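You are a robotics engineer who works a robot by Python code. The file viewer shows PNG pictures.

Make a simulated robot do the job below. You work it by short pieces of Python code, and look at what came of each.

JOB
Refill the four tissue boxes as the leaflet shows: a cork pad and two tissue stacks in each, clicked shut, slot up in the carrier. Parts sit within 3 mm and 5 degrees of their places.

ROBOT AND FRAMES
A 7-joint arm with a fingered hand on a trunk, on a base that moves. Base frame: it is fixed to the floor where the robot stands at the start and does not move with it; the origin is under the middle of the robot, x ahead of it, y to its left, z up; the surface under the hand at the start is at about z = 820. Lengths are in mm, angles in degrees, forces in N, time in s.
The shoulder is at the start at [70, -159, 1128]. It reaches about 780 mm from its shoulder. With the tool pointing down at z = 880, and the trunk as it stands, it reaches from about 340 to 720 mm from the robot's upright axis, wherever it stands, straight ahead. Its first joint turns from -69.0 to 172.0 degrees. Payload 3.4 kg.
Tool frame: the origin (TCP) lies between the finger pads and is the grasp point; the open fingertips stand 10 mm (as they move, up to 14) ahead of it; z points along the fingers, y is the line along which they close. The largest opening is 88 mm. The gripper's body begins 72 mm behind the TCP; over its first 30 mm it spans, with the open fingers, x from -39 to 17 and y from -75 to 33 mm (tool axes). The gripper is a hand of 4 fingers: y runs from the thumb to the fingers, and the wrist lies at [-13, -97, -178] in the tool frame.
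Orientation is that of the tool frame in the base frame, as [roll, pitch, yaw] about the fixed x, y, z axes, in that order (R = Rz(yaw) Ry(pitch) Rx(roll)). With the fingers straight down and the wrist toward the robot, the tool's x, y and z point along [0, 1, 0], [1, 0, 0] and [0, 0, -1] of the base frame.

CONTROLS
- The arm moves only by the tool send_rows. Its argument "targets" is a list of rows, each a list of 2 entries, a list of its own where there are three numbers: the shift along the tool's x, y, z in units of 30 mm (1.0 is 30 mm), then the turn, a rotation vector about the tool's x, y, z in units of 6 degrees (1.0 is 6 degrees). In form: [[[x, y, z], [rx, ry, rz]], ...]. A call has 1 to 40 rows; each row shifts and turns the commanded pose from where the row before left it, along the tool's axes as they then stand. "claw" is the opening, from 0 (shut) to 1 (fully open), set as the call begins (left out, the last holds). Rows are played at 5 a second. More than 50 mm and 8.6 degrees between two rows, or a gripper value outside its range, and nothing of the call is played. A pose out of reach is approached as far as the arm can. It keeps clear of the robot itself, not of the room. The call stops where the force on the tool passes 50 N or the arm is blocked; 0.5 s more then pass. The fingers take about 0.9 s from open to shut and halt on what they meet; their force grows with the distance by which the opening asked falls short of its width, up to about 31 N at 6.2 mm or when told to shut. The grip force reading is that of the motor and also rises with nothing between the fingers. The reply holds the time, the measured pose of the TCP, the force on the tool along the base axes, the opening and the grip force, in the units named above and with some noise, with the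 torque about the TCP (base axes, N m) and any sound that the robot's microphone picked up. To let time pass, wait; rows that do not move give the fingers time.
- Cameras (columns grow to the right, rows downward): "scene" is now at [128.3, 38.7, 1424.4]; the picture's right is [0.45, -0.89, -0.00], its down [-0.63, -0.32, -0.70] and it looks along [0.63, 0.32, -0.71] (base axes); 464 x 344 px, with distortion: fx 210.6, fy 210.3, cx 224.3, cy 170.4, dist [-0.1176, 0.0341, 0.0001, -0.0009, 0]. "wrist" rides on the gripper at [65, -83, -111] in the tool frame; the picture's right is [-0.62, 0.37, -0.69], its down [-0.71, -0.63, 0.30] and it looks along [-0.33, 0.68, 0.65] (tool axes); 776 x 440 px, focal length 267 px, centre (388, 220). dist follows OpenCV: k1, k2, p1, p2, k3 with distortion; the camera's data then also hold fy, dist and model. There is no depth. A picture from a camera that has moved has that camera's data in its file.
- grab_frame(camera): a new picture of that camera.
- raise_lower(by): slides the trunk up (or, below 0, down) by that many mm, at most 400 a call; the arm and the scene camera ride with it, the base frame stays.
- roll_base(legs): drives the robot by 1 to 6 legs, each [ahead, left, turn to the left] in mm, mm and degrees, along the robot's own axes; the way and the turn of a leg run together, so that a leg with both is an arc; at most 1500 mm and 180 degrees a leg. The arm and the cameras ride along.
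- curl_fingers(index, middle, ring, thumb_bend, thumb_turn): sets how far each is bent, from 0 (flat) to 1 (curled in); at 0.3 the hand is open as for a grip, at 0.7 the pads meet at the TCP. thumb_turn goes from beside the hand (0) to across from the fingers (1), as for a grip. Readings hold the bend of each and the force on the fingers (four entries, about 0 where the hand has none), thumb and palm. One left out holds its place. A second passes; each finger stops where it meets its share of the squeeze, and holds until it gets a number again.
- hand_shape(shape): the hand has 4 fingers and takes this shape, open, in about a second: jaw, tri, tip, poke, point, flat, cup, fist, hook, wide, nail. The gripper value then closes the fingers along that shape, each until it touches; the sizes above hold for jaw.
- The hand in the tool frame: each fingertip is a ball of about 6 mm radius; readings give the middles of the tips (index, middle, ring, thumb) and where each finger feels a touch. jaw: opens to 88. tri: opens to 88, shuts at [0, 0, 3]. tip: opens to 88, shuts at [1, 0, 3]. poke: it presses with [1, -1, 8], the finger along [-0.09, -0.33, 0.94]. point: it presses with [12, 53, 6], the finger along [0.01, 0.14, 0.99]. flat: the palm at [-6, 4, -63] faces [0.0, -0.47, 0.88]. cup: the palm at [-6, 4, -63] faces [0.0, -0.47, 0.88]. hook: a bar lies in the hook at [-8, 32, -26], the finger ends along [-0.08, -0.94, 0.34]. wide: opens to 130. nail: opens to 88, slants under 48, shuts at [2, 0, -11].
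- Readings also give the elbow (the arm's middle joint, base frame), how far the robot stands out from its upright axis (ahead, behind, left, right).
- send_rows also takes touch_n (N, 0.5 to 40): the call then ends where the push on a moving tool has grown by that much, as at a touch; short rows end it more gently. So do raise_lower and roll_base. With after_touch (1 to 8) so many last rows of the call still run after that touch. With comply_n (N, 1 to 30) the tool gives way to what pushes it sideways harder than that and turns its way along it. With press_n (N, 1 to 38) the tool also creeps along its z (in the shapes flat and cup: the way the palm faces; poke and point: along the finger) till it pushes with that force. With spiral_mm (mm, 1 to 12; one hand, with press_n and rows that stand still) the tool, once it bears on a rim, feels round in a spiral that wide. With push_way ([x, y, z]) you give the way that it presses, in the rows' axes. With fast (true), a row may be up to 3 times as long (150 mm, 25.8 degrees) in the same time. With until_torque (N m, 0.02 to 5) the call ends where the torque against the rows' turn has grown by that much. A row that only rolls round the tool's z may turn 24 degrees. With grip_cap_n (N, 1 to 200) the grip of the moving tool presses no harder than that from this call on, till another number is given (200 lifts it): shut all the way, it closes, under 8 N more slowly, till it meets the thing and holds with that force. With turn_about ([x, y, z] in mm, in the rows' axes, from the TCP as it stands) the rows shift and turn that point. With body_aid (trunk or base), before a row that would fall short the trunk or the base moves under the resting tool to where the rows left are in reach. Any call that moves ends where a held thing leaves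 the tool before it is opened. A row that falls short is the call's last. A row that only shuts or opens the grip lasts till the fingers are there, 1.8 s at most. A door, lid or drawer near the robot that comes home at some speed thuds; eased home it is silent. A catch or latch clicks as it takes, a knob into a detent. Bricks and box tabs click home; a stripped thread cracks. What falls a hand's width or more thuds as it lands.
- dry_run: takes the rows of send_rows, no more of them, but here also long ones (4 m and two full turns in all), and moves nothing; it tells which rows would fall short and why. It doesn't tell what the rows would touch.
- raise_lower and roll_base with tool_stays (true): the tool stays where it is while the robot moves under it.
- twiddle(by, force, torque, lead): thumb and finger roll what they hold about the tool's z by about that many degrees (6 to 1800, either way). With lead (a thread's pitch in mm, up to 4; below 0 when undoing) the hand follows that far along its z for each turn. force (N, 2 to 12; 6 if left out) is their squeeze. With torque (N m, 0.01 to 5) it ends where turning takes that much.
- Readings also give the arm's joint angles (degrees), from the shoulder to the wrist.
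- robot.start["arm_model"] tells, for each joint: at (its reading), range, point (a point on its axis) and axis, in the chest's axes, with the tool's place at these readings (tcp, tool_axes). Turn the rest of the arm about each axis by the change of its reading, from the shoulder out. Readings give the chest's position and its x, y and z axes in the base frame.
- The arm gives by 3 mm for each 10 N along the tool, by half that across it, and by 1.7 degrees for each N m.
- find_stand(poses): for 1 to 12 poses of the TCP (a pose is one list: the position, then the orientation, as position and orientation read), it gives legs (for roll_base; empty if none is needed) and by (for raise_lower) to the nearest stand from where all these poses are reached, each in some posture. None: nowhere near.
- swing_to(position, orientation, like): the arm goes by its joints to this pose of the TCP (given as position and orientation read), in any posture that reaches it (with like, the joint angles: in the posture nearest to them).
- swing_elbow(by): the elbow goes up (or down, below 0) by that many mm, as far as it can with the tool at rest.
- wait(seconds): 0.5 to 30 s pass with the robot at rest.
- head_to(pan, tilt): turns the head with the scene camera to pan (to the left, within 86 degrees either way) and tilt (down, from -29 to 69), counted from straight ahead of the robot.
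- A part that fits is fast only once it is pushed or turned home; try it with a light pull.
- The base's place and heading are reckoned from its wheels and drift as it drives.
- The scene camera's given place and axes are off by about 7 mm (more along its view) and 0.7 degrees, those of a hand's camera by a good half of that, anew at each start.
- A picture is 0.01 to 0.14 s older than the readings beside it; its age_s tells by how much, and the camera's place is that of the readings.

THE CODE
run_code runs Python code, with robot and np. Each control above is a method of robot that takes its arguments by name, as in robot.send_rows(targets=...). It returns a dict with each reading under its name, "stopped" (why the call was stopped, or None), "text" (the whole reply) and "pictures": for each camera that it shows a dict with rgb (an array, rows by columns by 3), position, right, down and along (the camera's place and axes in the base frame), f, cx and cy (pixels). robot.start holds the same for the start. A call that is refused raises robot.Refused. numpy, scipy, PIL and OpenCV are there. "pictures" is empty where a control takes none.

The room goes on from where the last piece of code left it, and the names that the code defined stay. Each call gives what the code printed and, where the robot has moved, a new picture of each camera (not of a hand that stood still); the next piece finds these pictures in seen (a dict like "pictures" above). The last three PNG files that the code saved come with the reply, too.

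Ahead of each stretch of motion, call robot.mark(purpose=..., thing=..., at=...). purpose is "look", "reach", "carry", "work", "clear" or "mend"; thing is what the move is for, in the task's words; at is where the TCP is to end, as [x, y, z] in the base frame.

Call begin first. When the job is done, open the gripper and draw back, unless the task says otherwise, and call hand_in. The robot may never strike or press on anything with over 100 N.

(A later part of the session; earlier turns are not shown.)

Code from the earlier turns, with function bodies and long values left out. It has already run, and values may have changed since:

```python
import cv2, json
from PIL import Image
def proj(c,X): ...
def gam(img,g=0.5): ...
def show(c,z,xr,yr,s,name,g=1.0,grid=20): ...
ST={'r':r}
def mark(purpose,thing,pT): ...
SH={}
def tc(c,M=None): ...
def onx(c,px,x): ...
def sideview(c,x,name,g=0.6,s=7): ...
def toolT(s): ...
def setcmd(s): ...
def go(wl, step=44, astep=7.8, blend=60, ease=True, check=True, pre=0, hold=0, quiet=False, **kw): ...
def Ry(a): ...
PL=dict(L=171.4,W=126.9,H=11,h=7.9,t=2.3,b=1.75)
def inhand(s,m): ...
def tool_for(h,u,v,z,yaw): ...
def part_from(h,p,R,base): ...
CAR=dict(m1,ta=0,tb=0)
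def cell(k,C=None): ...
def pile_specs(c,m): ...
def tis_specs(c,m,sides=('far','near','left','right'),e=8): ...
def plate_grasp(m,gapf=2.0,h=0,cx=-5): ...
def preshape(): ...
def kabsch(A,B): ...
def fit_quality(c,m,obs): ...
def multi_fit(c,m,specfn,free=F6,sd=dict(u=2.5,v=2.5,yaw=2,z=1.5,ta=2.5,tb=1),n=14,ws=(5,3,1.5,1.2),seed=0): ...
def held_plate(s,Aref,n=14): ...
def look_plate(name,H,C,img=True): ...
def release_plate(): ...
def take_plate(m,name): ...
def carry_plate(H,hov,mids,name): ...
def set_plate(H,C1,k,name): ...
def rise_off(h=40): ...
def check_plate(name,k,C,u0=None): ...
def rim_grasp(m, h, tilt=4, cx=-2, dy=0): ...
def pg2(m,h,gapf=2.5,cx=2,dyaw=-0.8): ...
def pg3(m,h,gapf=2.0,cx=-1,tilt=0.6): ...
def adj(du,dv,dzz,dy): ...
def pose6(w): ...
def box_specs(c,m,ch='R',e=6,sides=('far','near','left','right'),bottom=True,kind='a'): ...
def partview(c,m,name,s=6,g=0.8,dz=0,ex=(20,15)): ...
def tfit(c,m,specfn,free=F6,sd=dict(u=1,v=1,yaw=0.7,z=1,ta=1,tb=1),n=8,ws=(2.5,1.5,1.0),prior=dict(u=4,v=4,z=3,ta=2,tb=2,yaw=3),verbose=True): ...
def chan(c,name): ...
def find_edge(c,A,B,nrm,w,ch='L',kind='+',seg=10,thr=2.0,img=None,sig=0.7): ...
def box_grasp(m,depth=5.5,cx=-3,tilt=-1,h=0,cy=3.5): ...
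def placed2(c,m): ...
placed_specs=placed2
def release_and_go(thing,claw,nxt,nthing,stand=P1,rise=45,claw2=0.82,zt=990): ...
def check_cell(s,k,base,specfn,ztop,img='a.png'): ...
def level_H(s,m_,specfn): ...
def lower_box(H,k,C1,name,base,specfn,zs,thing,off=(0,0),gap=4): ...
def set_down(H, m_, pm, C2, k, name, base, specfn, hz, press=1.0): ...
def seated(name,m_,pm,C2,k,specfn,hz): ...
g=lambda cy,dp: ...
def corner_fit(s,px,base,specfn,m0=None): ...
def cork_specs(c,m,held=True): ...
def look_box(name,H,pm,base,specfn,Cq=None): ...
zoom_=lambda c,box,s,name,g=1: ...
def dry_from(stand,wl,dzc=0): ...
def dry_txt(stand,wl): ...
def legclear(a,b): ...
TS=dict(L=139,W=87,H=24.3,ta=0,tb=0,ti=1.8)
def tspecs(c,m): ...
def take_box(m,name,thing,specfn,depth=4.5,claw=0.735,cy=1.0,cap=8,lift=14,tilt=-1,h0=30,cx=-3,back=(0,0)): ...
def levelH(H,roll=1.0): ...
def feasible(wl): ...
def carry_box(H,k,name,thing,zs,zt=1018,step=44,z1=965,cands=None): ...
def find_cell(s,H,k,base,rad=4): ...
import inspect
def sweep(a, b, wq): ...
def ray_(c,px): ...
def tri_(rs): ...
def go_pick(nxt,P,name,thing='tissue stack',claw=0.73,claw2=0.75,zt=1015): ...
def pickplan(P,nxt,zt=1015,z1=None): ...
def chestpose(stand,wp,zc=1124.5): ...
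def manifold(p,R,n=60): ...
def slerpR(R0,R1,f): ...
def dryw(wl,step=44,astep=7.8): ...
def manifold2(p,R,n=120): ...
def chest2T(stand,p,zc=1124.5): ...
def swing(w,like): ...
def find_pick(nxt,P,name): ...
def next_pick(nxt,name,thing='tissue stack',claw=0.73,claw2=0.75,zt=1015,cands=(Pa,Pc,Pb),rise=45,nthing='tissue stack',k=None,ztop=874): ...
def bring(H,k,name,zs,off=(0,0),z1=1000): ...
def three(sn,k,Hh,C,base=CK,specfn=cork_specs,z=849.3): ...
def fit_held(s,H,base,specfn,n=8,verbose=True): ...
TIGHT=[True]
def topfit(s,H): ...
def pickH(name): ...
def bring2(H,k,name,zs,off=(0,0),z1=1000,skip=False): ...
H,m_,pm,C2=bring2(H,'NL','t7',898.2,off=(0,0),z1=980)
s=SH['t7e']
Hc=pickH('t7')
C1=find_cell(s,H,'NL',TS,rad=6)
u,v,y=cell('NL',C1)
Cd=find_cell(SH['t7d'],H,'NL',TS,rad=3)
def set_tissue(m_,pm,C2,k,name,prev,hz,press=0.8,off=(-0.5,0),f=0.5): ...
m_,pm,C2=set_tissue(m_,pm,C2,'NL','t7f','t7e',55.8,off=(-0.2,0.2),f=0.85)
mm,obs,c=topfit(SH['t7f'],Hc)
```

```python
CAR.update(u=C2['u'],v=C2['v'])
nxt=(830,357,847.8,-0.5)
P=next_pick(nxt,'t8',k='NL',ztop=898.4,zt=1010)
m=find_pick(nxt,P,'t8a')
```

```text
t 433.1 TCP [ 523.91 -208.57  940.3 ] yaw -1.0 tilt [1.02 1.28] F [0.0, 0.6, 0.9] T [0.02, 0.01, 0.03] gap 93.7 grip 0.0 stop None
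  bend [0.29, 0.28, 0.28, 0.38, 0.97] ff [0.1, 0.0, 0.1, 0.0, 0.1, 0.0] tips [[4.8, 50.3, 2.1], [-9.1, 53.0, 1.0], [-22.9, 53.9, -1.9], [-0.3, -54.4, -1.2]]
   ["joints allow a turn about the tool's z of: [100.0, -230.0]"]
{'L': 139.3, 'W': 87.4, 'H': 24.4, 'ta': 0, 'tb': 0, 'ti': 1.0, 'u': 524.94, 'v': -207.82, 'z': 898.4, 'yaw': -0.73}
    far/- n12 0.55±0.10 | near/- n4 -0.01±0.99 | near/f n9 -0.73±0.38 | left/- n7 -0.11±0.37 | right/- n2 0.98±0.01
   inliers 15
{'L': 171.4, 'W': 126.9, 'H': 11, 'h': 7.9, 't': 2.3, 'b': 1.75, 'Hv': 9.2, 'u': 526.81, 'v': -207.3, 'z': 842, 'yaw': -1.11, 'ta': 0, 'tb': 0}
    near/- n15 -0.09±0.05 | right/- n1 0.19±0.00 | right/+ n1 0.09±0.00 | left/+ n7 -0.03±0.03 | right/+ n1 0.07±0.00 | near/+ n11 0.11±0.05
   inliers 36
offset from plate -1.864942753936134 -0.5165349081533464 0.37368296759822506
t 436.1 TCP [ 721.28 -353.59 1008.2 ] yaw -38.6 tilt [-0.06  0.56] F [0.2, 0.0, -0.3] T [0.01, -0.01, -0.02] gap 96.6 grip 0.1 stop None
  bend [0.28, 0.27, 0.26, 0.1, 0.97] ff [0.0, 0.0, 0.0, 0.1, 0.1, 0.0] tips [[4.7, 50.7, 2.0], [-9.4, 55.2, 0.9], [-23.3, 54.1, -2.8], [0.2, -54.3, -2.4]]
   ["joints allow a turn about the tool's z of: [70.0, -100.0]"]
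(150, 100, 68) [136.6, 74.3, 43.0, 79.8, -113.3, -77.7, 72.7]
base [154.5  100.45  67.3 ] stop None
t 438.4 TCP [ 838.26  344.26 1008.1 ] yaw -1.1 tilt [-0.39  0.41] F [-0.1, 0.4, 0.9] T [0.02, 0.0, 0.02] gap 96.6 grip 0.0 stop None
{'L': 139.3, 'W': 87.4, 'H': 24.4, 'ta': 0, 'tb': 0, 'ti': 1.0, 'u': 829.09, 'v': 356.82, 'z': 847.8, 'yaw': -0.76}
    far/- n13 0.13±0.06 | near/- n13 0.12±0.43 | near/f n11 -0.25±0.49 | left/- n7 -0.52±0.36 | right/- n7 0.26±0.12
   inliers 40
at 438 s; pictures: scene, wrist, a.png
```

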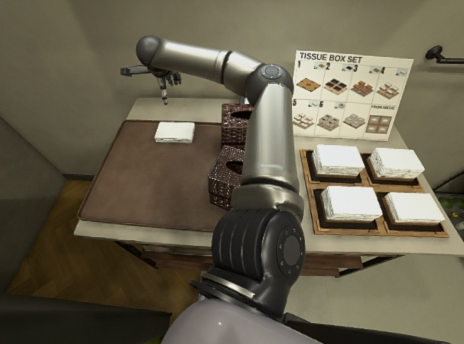

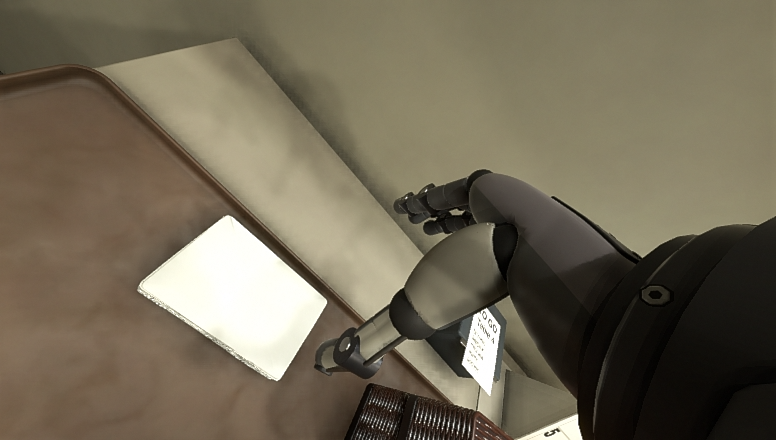

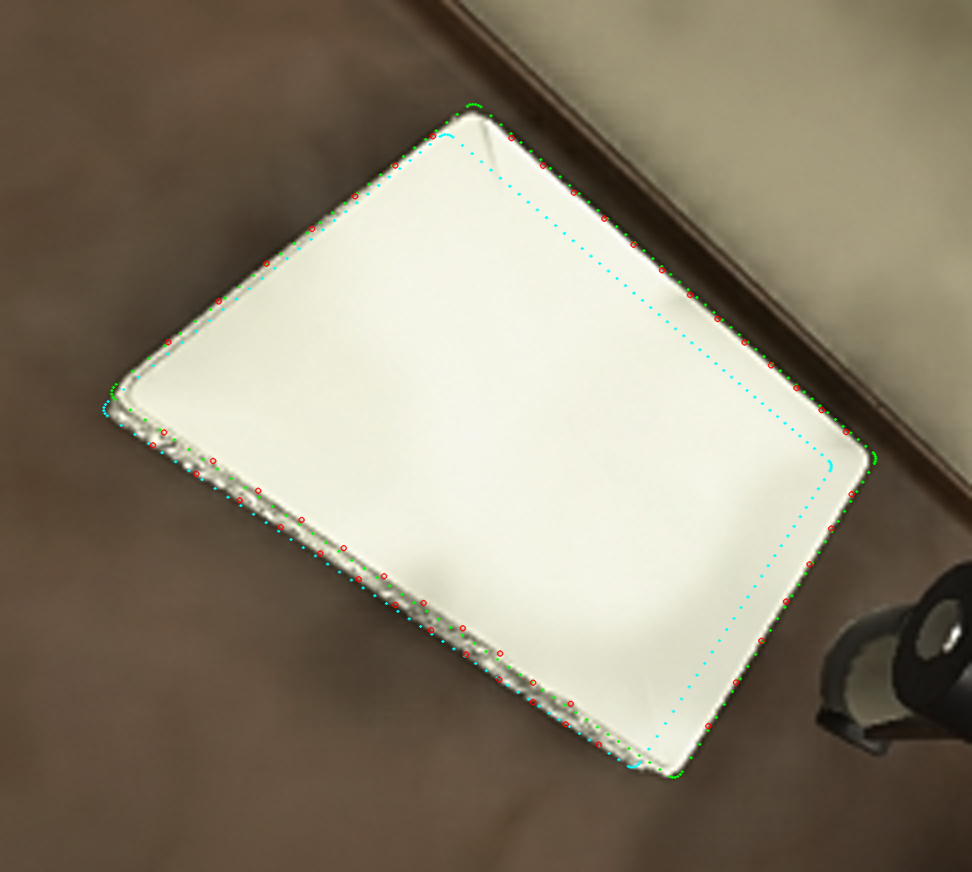

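```python
H,m_=take_box(m,'t8','tissue stack',tspecs,depth=6.3,claw=0.75,cy=0.6,cx=-2,lift=20);print(ST['r']['joint angles'],ST['r']['elbow'])
```

```text
t 440.8 TCP [828.91 358.39 842.3 ] yaw -0.6 tilt [ 1.1  -0.21] F [0.4, 1.9, 1.3] T [0.02, -0.08, 0.03] gap 96.6 grip 0.0 stop None
  bend [0.26, 0.27, 0.26, 0.1, 0.97] ff [0.1, 1.4, 0.0, 0.0, 0.1, 0.1] tips [[4.7, 54.8, 0.0], [-9.4, 55.2, 0.9], [-23.3, 54.1, -2.8], [0.2, -54.3, -2.4]]
   ['touch: [-, [-10.0, 59.1, 4.1], -, -]', "joints allow a turn about the tool's z of: [60.0, -40.0]"]
{'L': 139.3, 'W': 87.4, 'H': 24.4, 'ta': 0, 'tb': 0, 'ti': 1.0, 'u': 828.56, 'v': 357.15, 'z': 849.36, 'yaw': -0.96}
    far/- n4 -0.02±0.04 | near/- n8 0.55±0.35 | near/f n9 -1.32±0.69 | left/- n7 0.01±0.36 | right/- n2 0.08±0.03
   inliers 18
[[ 55.57   7.49  -5.92]
 [ 56.07  -6.61  -6.79]
 [ 54.98 -20.51  -3.09]
 [-53.53   2.32  -5.69]]
t 442.3 TCP [829.09 359.38 841.9 ] yaw -0.6 tilt [ 1.   -0.11] F [-0.4, 0.3, 1.6] T [-0.02, 0.05, 0.0] gap 86.7 grip 8.3 stop None
  bend [0.33, 0.36, 0.37, 0.38, 0.97] ff [4.3, 2.4, 2.2, 0.0, 9.9, 0.0] tips [[5.1, 45.2, 3.5], [-9.2, 42.5, 3.7], [-22.4, 42.6, -0.3], [1.2, -54.6, -1.0]]
   ['mean force: [0.06, -0.15, 0.97]', 'touch: [[5.7, 39.3, -4.9], [-9.7, 38.4, 3.4], [-23.5, 39.2, -0.1], [1.2, -48.9, -7.4]]', "joints allow a turn about the tool's z of: [60.0, -40.0]"]
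t 443.6 TCP [830.61 359.99 861.1 ] yaw -0.6 tilt [ 1.   -0.11] F [-0.1, 0.0, -0.4] T [0.01, 0.02, -0.01] gap 85.3 grip 8.0 stop None
  bend [0.34, 0.35, 0.36, 0.38, 0.97] ff [3.2, 3.4, 2.8, 0.0, 9.6, 0.1] tips [[5.1, 45.2, 3.5], [-8.3, 43.6, 2.6], [-23.5, 43.7, -0.1], [0.1, -53.0, -0.2]]
   ['mean force: [-0.28, -0.27, 0.21]', 'touch: [[5.8, 39.8, -5.7], [-9.7, 40.1, 2.8], [-22.7, 40.2, -0.3], [0.0, -48.0, -5.4]]', "joints allow a turn about the tool's z of: [60.0, -50.0]"]
{'L': 139.3, 'W': 87.4, 'H': 24.4, 'ta': -0.12, 'tb': -1.79, 'ti': 1.0, 'u': 826.85, 'v': 358.36, 'z': 867.03, 'yaw': -1.87}
    far/- n4 -0.02±0.17 | near/- n9 0.02±0.25 | near/f n9 -0.15±0.63 | left/- n7 -0.01±0.20 | right/- n3 0.03±0.31
[-2.28 -2.42 -5.6 ] [-0.89 -0.1   1.35] [[ 47.28   8.52  -9.82]
 [ 46.01  -4.92  -8.92]
 [ 46.51 -20.12  -6.25]
 [-50.7    1.2   -4.61]]
[115.6, 69.6, 38.0, 79.4, -118.1, -58.5, 91.3] [555.6, 269.1, 1154.2]
at 444 s; pictures: scene, wrist, a.png
```

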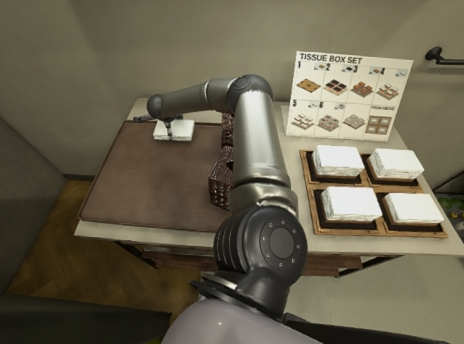

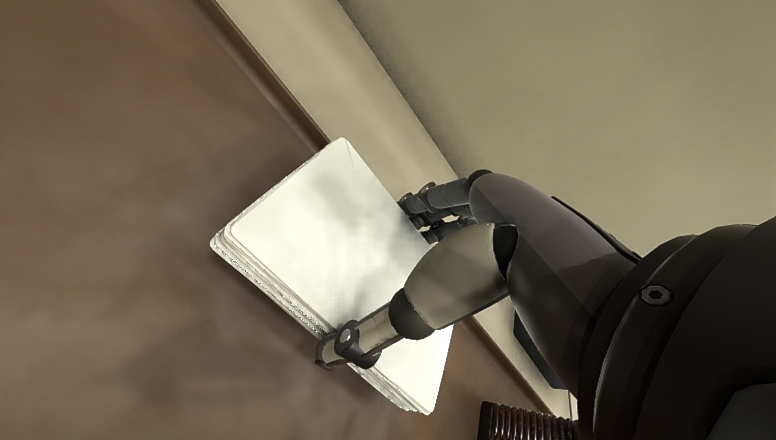

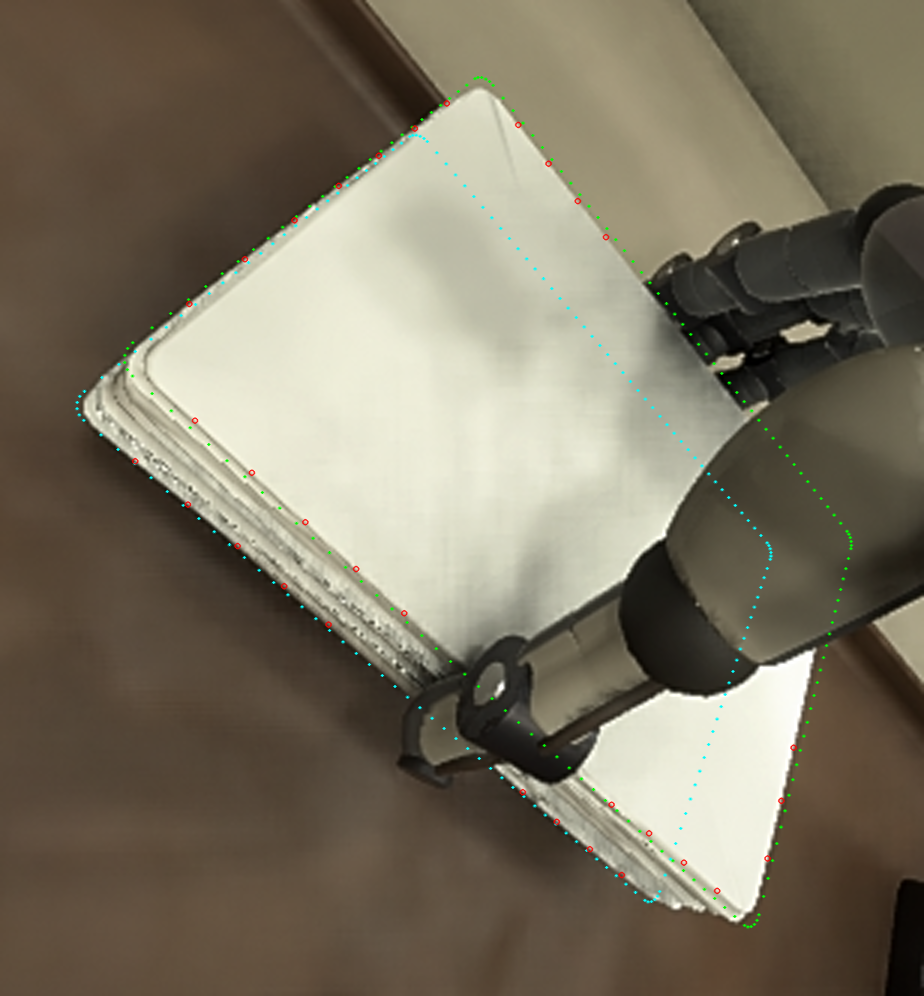

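```python
Hc=H
s=carry_box(levelH(H),'NR','t8d','tissue stack',898.2,z1=1000)
C1=find_cell(s,H,'NR',TS,rad=5)
m_,obs,c=topfit(s,Hc);print(inhand(s,m_)[0],fit_quality(c,m_,obs),ST['r']['touch'])
CAR.update(u=C1['u'],v=C1['v'],yaw=C1['yaw'])
k2,p2=three('t8d','NR',Hc,CAR,TS,tspecs,874)
```

```text
(30, -130, 30) [ 720.43  172.87 1012.45] 37.60814120436556
t 446.8 TCP [ 719.3   172.94 1010.8 ] yaw 37.3 tilt [1.14 0.49] F [-0.3, -1.0, 0.2] T [0.0, 0.0, 0.0] gap 85.9 grip 8.1 stop None
  bend [0.34, 0.36, 0.36, 0.38, 0.97] ff [2.9, 3.2, 2.7, 0.1, 9.0, 0.1] tips [[4.9, 45.3, 3.5], [-9.1, 43.4, 4.6], [-23.5, 43.7, -0.1], [0.1, -53.0, -0.2]]
   ['touch: [[5.7, 41.0, -6.7], [-8.9, 39.8, 3.6], [-22.4, 39.9, -0.6], [0.8, -48.4, -5.5]]', "joints allow a turn about the tool's z of: [70.0, -110.0]"]
base [  28.7  -130.73   30.4 ] stop None
t 449.1 TCP [ 526.95 -407.42 1010.8 ] yaw 0.5 tilt [ 1.2  -0.29] F [0.2, 0.1, 0.7] T [-0.01, -0.01, 0.02] gap 86.9 grip 8.1 stop None
   ['touch: [[5.8, 40.0, -4.9], [-9.0, 39.8, 4.2], [-22.6, 39.6, 0.3], [0.8, -47.4, -5.7]]']
[3.9, 3.0, 2.3, 0.0, 9.4, 0.0] [[6.8, 45.5, 3.0], [-10.7, 44.4, 3.0], [-22.9, 42.5, 1.3], [0.1, -53.0, -0.2]] [0.33, 0.36, 0.36, 0.38, 0.97]
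carrier 49 604.38 -308.13 -0.49
{'L': 139.3, 'W': 87.4, 'H': 24.4, 'ta': np.float64(-0.29), 'tb': np.float64(-2.05), 'ti': 1.0, 'u': 522.84, 'v': -409.29, 'z': np.float64(1016.39), 'yaw': -0.61}
    near/f n9 0.02±0.96 | left/- n7 0.05±0.24 | right/- n1 1.47±0.00
[-2.13 -3.14 -5.61] 13 [[5.8, 40.0, -4.9], [-9.0, 39.8, 4.2], [-22.6, 39.6, 0.3], [0.8, -47.4, -5.7]]
{'L': 139.3, 'W': 87.4, 'H': 24.4, 'ta': 0, 'tb': 0, 'ti': 1.0, 'u': 522.91, 'v': -411.45, 'z': 874, 'yaw': 0.35}
    near/- n13 0.38±0.43 | near/f n13 -0.18±0.46 | left/- n3 0.01±0.04
   inliers 21
plate-cell -1.88 1.18  lower-cell -0.25 1.26 yaw 0.84
at 449 s; pictures: scene, wrist, b.png
```

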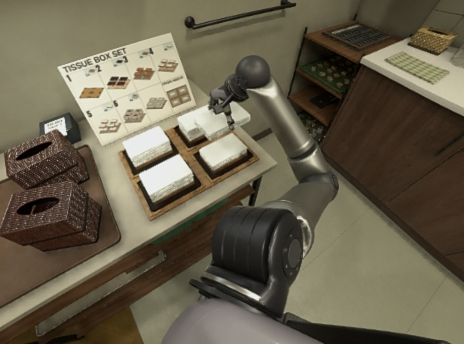

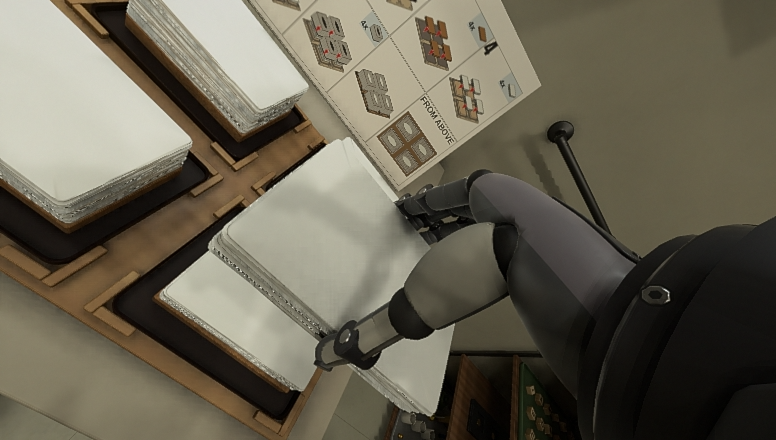

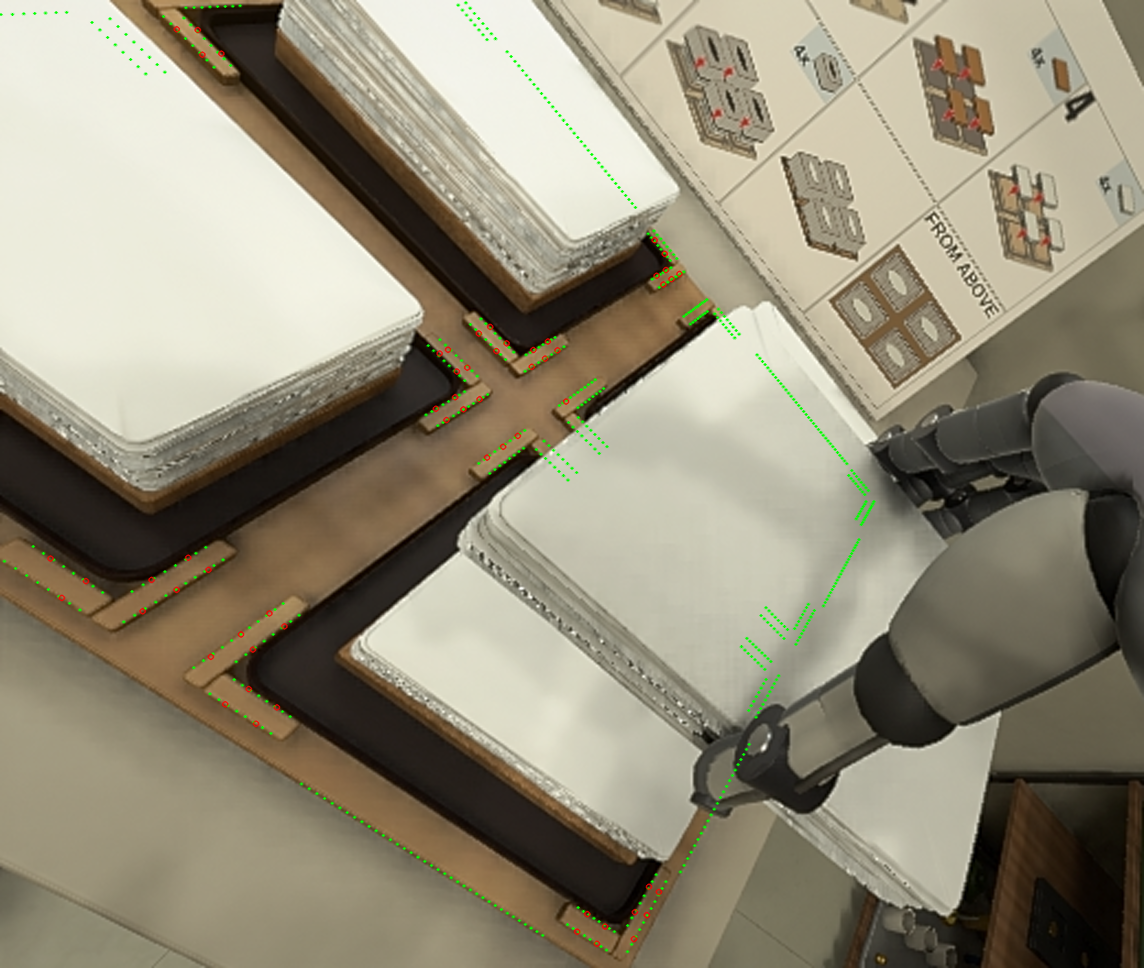

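```python
k='NR';name='t8';zs=898.2
Hc=(np.array([-2.2,-2.8,-5.6]),Hc[1])
m_=part_from(Hc,*toolT(s),TS)
Hl=inhand(s,dict(m_,tb=m_['tb']+1.3,ta=0.8*m_['ta'],yaw=m_['yaw']+0.5))
u,v,y=cell(k,C1);u+=-0.9;v+=0.9
w=tool_for(Hl,u,v,zs+5,y);mark('carry','tissue stack',w[0]-[0,0,5])
r=go([tool_for(Hl,u,v,zs+30,y),w],step=34,blend=20,hold=1);assert not r['stopped']
TIGHT[0]=True
H,m_,pm,C2=look_box(name+'e',Hc,dict(PL,u=u,v=v,z=842,yaw=y,ta=0,tb=0),TS,tspecs,C1);TIGHT[0]=False
m_,obs,c=topfit(SH[name+'e'],Hc);H=inhand(SH[name+'e'],m_)
print(H[0],cell(k,C2))
```

```text
t 450.6 TCP [ 525.57 -410.87  899.  ] yaw 0.4 tilt [0.8  0.11] F [0.5, -0.1, -0.6] T [0.01, -0.01, 0.01] gap 86.9 grip 7.4 stop None
  bend [0.33, 0.36, 0.36, 0.38, 0.97] ff [3.9, 2.9, 2.3, 0.0, 9.2, 0.1] tips [[6.8, 45.5, 3.0], [-10.7, 44.4, 3.0], [-22.9, 42.5, 1.3], [0.1, -53.0, -0.2]]
   ['touch: [[6.5, 39.9, -4.1], [-9.8, 40.1, 4.1], [-23.5, 38.8, 0.9], [0.8, -48.4, -6.5]]', "joints allow a turn about the tool's z of: [120.0, -170.0]"]
{'L': 139.3, 'W': 87.4, 'H': 24.4, 'ta': -1.55, 'tb': -0.3, 'ti': 1.0, 'u': 520.92, 'v': -411.76, 'z': 906.47, 'yaw': -0.38}
    far/- n4 0.00±0.08 | near/- n8 0.10±0.89 | near/f n9 -0.06±0.66 | left/- n7 0.06±0.30 | right/- n3 0.03±0.18
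{'u': 603.88, 'v': -308.09, 'z': 837.97} n 49 mad 0.20
    {'ui': (5, 0.72), 'uo': (6, -0.03), 'vi': (16, 0.2), 'vo': (22, 0.1)}
{'L': 171.4, 'W': 126.9, 'H': 11, 'h': 7.9, 't': 2.3, 'b': 1.75, 'Hv': 9.2, 'u': 520.67, 'v': -411.39, 'z': 844.17, 'yaw': -0.48, 'ta': 0, 'tb': 0}
    near/- n13 -0.05±0.03 | right/- n1 0.02±0.00 | right/+ n1 0.06±0.00 | left/+ n7 0.00±0.04 | right/+ n1 -0.05±0.00 | near/+ n11 0.06±0.02
   inliers 34
{'L': 139.3, 'W': 87.4, 'H': 24.4, 'ta': np.float64(0.07), 'tb': np.float64(-1.64), 'ti': 1.0, 'u': 520.75, 'v': -411.93, 'z': np.float64(906.59), 'yaw': -0.42}
    near/f n9 -0.02±1.11 | left/- n7 -0.01±0.31
[-2.2  -3.28 -5.61] (np.float64(522.6664434648828), np.float64(-412.66682097807467), -0.4916795201286415)
at 451 s; pictures: scene, wrist, a.png
```

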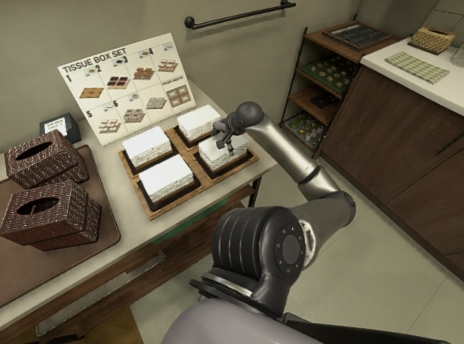

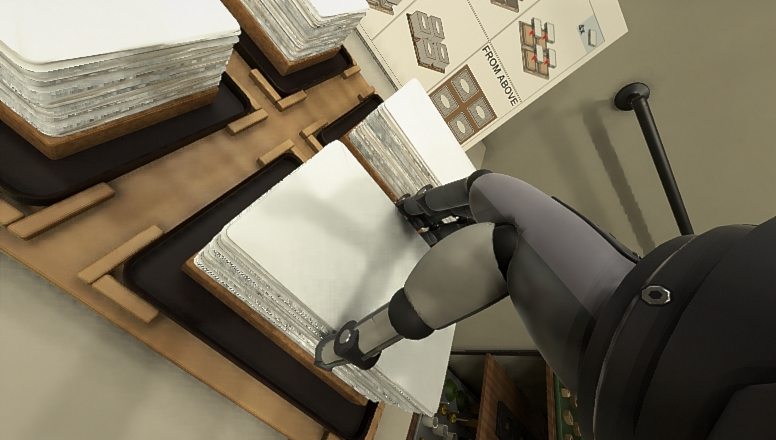

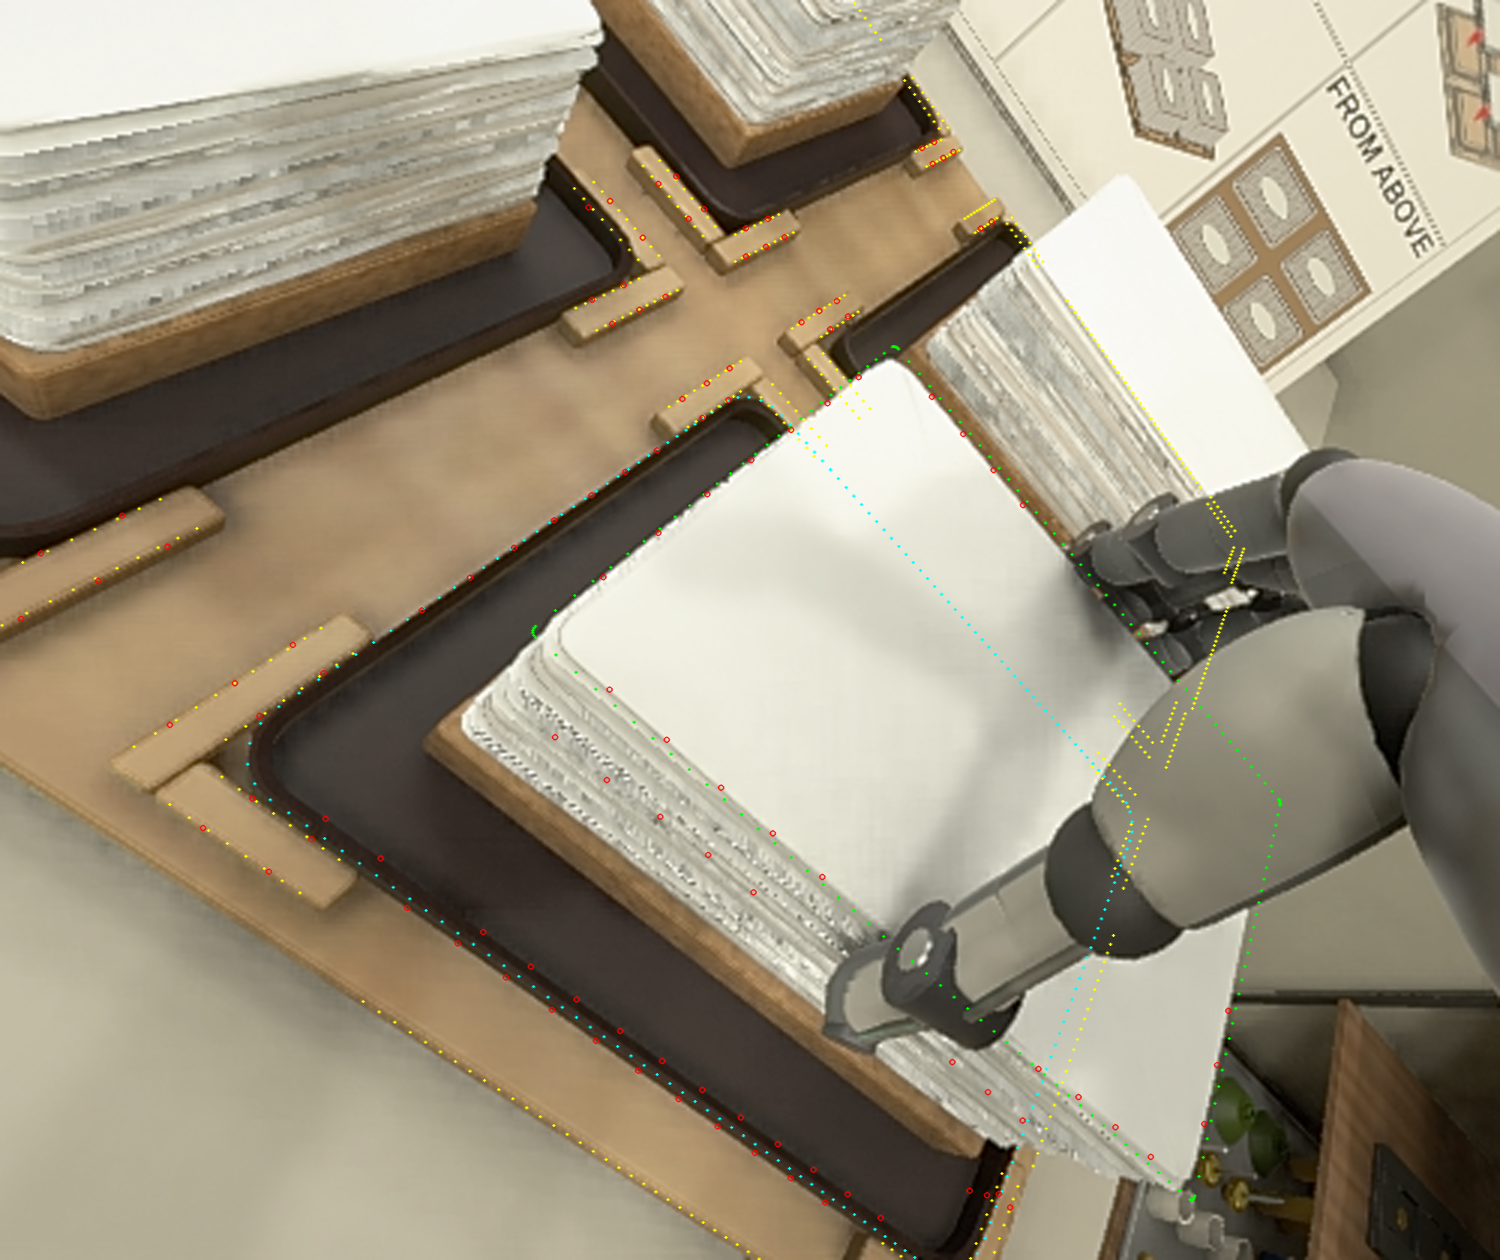

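```python
_=set_tissue(dict(m_,u=520.85,v=-411.85,tb=-1.2,ta=-0.6),pm,C2,'NR','t8f','t8e',55.6,off=(-0.3,0.4))
_,pm,C2=_
mm,obs,c=topfit(SH['t8f'],Hc);print(inhand(SH['t8f'],mm)[0],'vs plate',mm['u']-pm['u'],mm['v']-pm['v'],'vs cell',[mm['u'],mm['v']]-np.array(cell('NR',C2))[:2])
```

```text
aim 521.3696788906436 -411.63082572020994 899.7705941563088 now 520.85 -411.85 906.592089856059
t 451.8 TCP [ 524.61 -411.33  892.4 ] yaw -0.3 tilt [0.7 0.5] F [0.3, -0.8, 3.1] T [0.02, -0.1, 0.0] gap 86.3 grip 7.8 stop None
  bend [0.34, 0.36, 0.36, 0.38, 0.97] ff [3.5, 3.3, 2.2, 0.0, 8.8, 0.1] tips [[4.8, 45.0, 2.6], [-9.4, 43.6, 3.0], [-23.6, 42.9, -0.5], [0.9, -53.1, 0.0]]
   ['mean force: [0.49, -0.21, 3.27]', 'touch: [[6.3, 39.5, -6.3], [-8.7, 40.1, 3.1], [-22.8, 40.7, 0.5], [2.1, -48.1, -6.1]]', "joints allow a turn about the tool's z of: [140.0, -190.0]"]
{'L': 171.4, 'W': 126.9, 'H': 11, 'h': 7.9, 't': 2.3, 'b': 1.75, 'Hv': 9.2, 'u': 522.37, 'v': -411.5, 'z': 841.59, 'yaw': -0.48, 'ta': 0, 'tb': 0}
    near/- n14 -0.02±0.05 | left/+ n7 -0.01±0.02 | near/+ n11 0.03±0.04
   inliers 32
{'u': 605.14, 'v': -308.54, 'z': 837.75} n 43 mad 0.22
    {'ui': (4, 0.72), 'uo': (6, 0.06), 'vi': (12, 0.2), 'vo': (21, 0.2)}
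{'L': 139.3, 'W': 87.4, 'H': 24.4, 'ta': 0, 'tb': 0, 'ti': 1.0, 'u': 523.54, 'v': -411.78, 'z': 898.12, 'yaw': -1.23}
    near/- n8 0.30±1.07 | near/f n9 -0.13±0.70 | left/- n7 -0.02±0.40
   inliers 14
part-plate 1.29 -0.16 yaw -0.75 | part-cell -0.38 1.34
{'L': 139.3, 'W': 87.4, 'H': 24.4, 'ta': np.float64(0.48), 'tb': np.float64(-1.58), 'ti': 1.0, 'u': 522.99, 'v': -411.97, 'z': np.float64(899.44), 'yaw': -1.63}
    far/- n4 -1.05±0.18 | near/f n9 0.03±0.90 | left/- n7 0.10±0.24
[-1.99 -2.54 -5.59] vs plate 0.742797824661352 -0.34909228822749583 vs cell [-0.93  1.15]
at 452 s; pictures: scene, wrist, a.png
```

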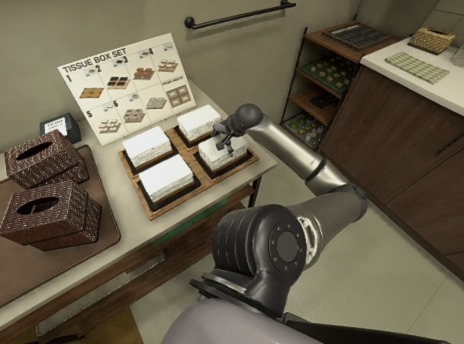

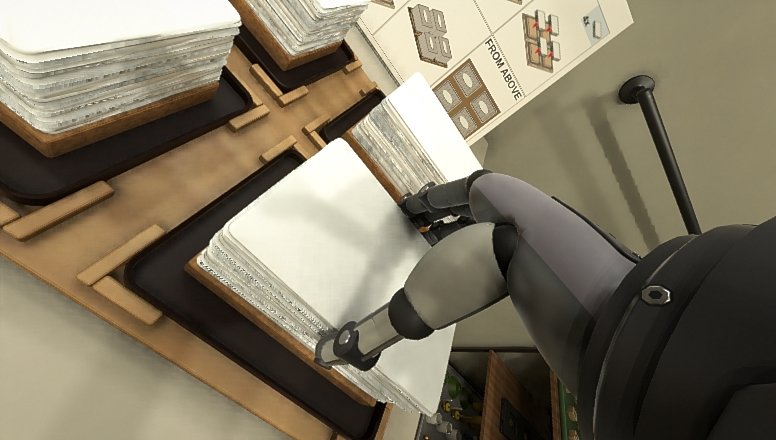

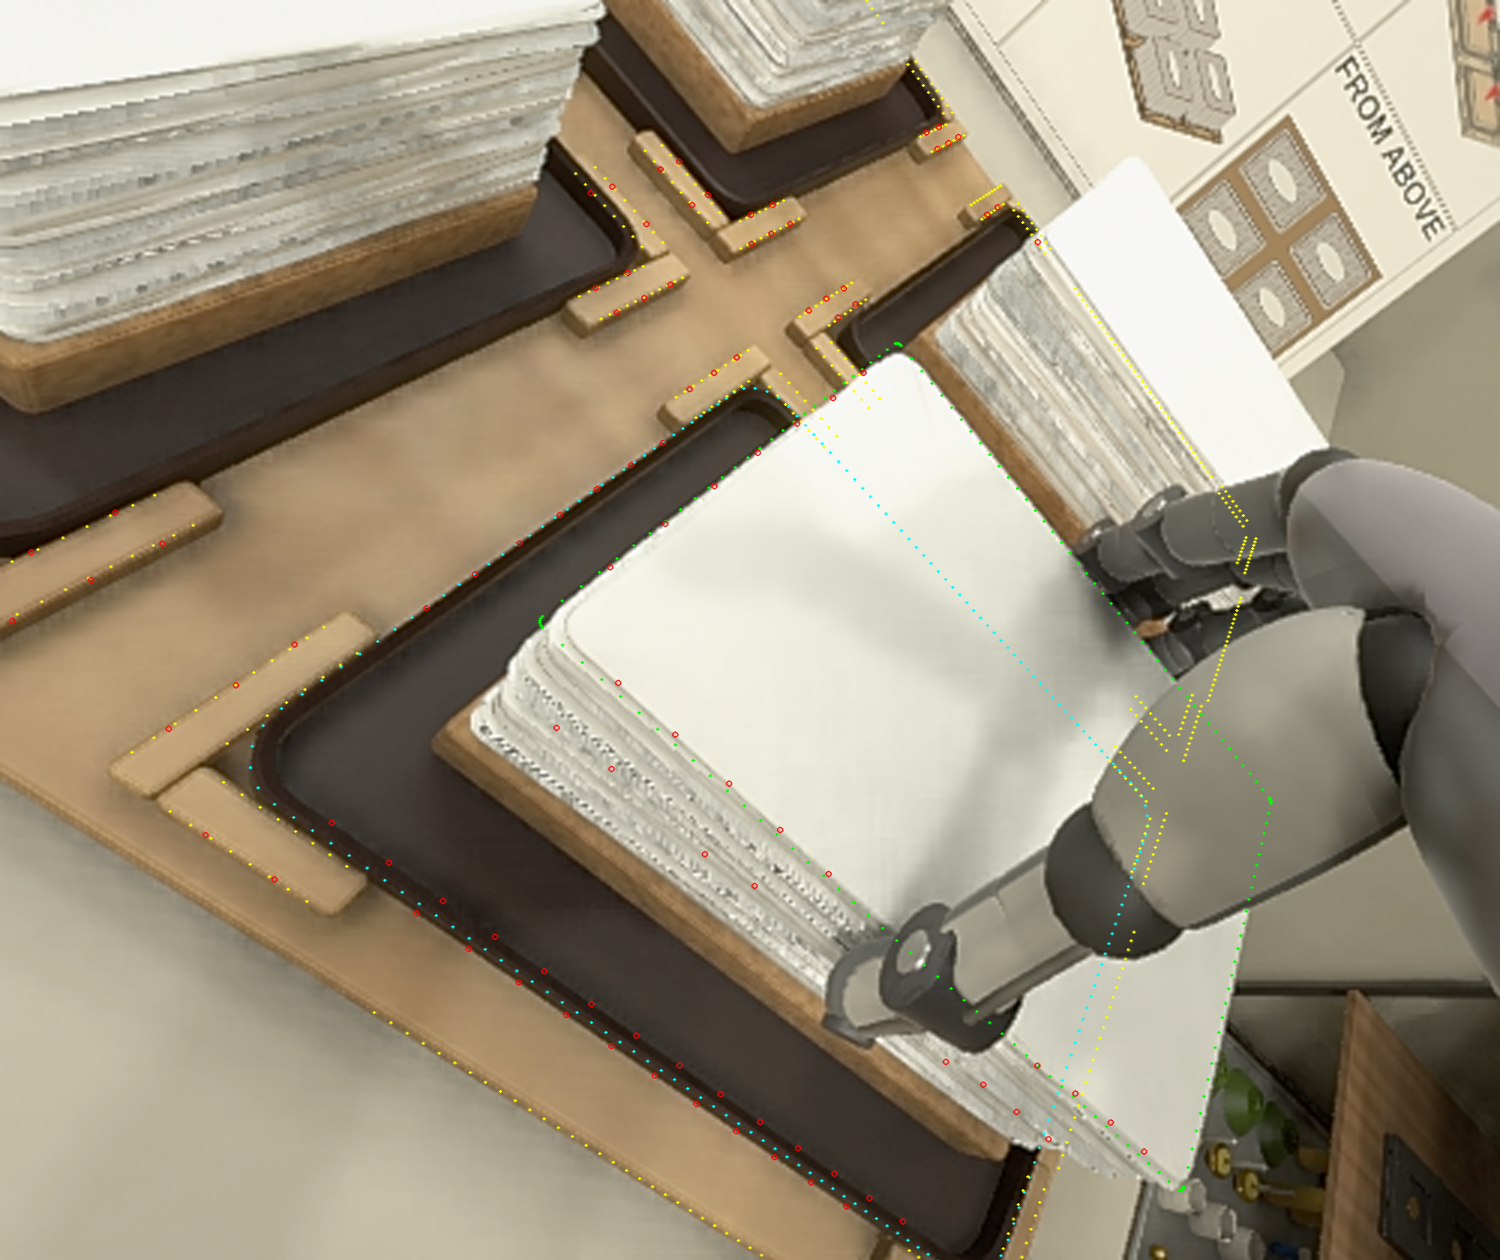

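```python
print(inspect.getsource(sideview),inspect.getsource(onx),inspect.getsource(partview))
CAR.update(u=C2['u'],v=C2['v'])
for sn in ('t8d','t8_','t80','t1h'):
    s_=SH[sn];c=tc(s_)
    if sn=='t8d': Cx=C1
    elif sn=='t1h': continue
    else: Cx=dict(CAR,u=604.05,v=-314.16,yaw=-1.04)
    u,v,y=cell('NL',Cx)
    if sn=='t8d':
        p2,o2=tfit(c,dict(PL,u=u,v=v,z=842,yaw=y,ta=0,tb=0),placed_specs,free=('u','v','yaw'),n=8,sd=dict(u=1.5,v=1.5,yaw=0.4))
    mm,obs=tfit(c,dict(TS,u=u,v=v,z=898.2,yaw=y),tspecs,free=('u','v','yaw'),n=10,sd=dict(u=2,v=2,yaw=1),ws=(3,2,1.2))
    print(sn,'top-cell',mm['u']-u,mm['v']-v)
c=tc(SH['t8d']);u,v,y=cell('NL',C1)
show(c,898.2,(u-70,u+70),(v-100,v+60),7,'a.png',1.0,10);print(u,v)
```

```text
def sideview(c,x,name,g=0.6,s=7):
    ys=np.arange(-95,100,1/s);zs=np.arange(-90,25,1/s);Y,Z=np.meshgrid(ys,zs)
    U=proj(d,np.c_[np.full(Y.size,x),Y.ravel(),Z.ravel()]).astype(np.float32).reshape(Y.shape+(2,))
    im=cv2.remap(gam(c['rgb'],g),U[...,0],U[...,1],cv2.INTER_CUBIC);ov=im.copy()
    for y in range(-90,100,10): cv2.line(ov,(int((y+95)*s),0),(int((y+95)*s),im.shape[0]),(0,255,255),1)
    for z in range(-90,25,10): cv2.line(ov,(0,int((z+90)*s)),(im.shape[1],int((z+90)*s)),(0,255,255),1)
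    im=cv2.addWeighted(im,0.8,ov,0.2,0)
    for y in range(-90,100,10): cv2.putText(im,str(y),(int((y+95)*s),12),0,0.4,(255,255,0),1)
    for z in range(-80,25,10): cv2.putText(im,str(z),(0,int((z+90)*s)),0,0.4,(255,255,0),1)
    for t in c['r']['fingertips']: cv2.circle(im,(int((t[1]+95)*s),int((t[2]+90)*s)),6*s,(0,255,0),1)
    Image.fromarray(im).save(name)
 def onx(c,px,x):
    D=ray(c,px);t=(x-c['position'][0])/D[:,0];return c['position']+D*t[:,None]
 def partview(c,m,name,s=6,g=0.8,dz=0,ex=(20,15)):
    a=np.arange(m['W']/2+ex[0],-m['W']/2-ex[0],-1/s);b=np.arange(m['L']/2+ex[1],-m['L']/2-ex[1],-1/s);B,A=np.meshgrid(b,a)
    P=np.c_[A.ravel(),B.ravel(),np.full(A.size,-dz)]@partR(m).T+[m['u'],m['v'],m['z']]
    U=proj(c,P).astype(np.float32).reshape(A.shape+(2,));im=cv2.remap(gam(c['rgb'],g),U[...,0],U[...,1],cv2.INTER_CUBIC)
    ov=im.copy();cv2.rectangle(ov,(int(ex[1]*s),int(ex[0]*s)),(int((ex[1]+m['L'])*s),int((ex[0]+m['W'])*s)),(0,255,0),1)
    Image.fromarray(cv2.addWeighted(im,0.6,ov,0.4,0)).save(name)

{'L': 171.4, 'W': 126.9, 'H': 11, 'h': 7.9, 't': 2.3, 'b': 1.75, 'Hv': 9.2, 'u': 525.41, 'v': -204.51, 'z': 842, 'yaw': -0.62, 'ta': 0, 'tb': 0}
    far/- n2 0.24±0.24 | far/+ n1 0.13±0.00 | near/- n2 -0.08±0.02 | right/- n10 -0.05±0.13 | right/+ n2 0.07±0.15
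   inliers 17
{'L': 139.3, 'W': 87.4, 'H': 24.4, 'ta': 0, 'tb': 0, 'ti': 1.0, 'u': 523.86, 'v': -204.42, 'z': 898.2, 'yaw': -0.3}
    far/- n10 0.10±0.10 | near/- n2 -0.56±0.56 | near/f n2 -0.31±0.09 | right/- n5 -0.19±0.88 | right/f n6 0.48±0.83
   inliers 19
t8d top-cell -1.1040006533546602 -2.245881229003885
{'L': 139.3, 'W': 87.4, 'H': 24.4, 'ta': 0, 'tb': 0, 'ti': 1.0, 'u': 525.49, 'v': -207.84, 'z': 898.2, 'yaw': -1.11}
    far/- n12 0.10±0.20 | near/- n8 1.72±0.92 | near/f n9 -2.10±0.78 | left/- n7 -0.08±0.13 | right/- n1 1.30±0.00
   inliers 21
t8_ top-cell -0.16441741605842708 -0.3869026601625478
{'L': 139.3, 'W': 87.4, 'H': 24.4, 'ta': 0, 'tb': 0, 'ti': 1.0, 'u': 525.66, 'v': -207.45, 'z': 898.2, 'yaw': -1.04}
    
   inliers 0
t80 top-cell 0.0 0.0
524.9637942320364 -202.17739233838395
at 452 s; pictures: a.png
```

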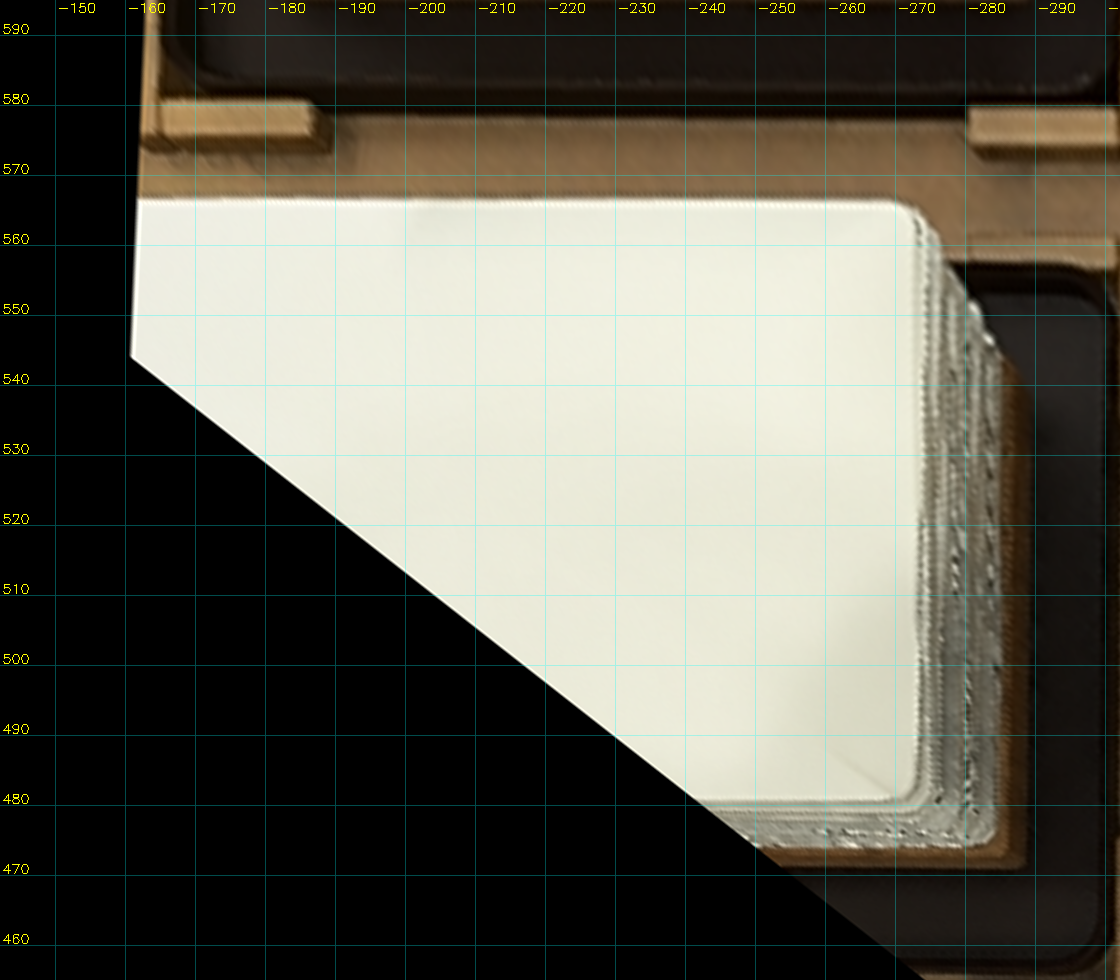

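```python
def face(c,v0,ur,zr,name,s=8,g=1.0,yaw=0,u0=None):
    us=np.arange(ur[1],ur[0],-1/s)[::-1];zs=np.arange(zr[1],zr[0],-1/s);U_,Z_=np.meshgrid(us,zs)
    u0=np.mean(ur) if u0 is None else u0
    P_=np.c_[U_.ravel(),v0+np.tan(np.radians(yaw))*(U_.ravel()-u0),Z_.ravel()]
    U=proj(c,P_).astype(np.float32).reshape(U_.shape+(2,));im=cv2.remap(gam(c['rgb'],g),U[...,0],U[...,1],cv2.INTER_CUBIC);ov=im.copy()
    for uu in range(int(np.ceil(ur[0]/5)*5),int(ur[1]),5):
        x=int((uu-us[0])*s);cv2.line(ov,(x,0),(x,im.shape[0]),(0,255,255),1)
    for zz in range(int(np.ceil(zr[0]/10)*10),int(zr[1]),10):
        y=int((zs[0]-zz)*s);cv2.line(ov,(0,y),(im.shape[1],y),(0,255,255),1)
    im=cv2.addWeighted(im,0.8,ov,0.2,0)
    for uu in range(int(np.ceil(ur[0]/10)*10),int(ur[1]),10): cv2.putText(im,str(uu),(int((uu-us[0])*s),12),0,0.4,(255,255,0),1)
    for zz in range(int(np.ceil(zr[0]/10)*10),int(zr[1]),10): cv2.putText(im,str(zz),(0,int((zs[0]-zz)*s)),0,0.4,(255,255,0),1)
    Image.fromarray(im).save(name)
c=tc(SH['t8f']);u,v,y=cell('NL',C2);print(u,v)
face(c,v-70.5,(u-60,u+60),(825,910),'a.png',s=10,yaw=y)
c=tc(SH['t8d']);u,v,y=cell('NL',C1);print(u,v)
face(c,v-72,(u-60,u+60),(825,910),'b.png',s=10,yaw=y)
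```

```text
525.728582856653 -202.5885647704595
524.9637942320364 -202.17739233838395
at 452 s; pictures: a.png, b.png
```

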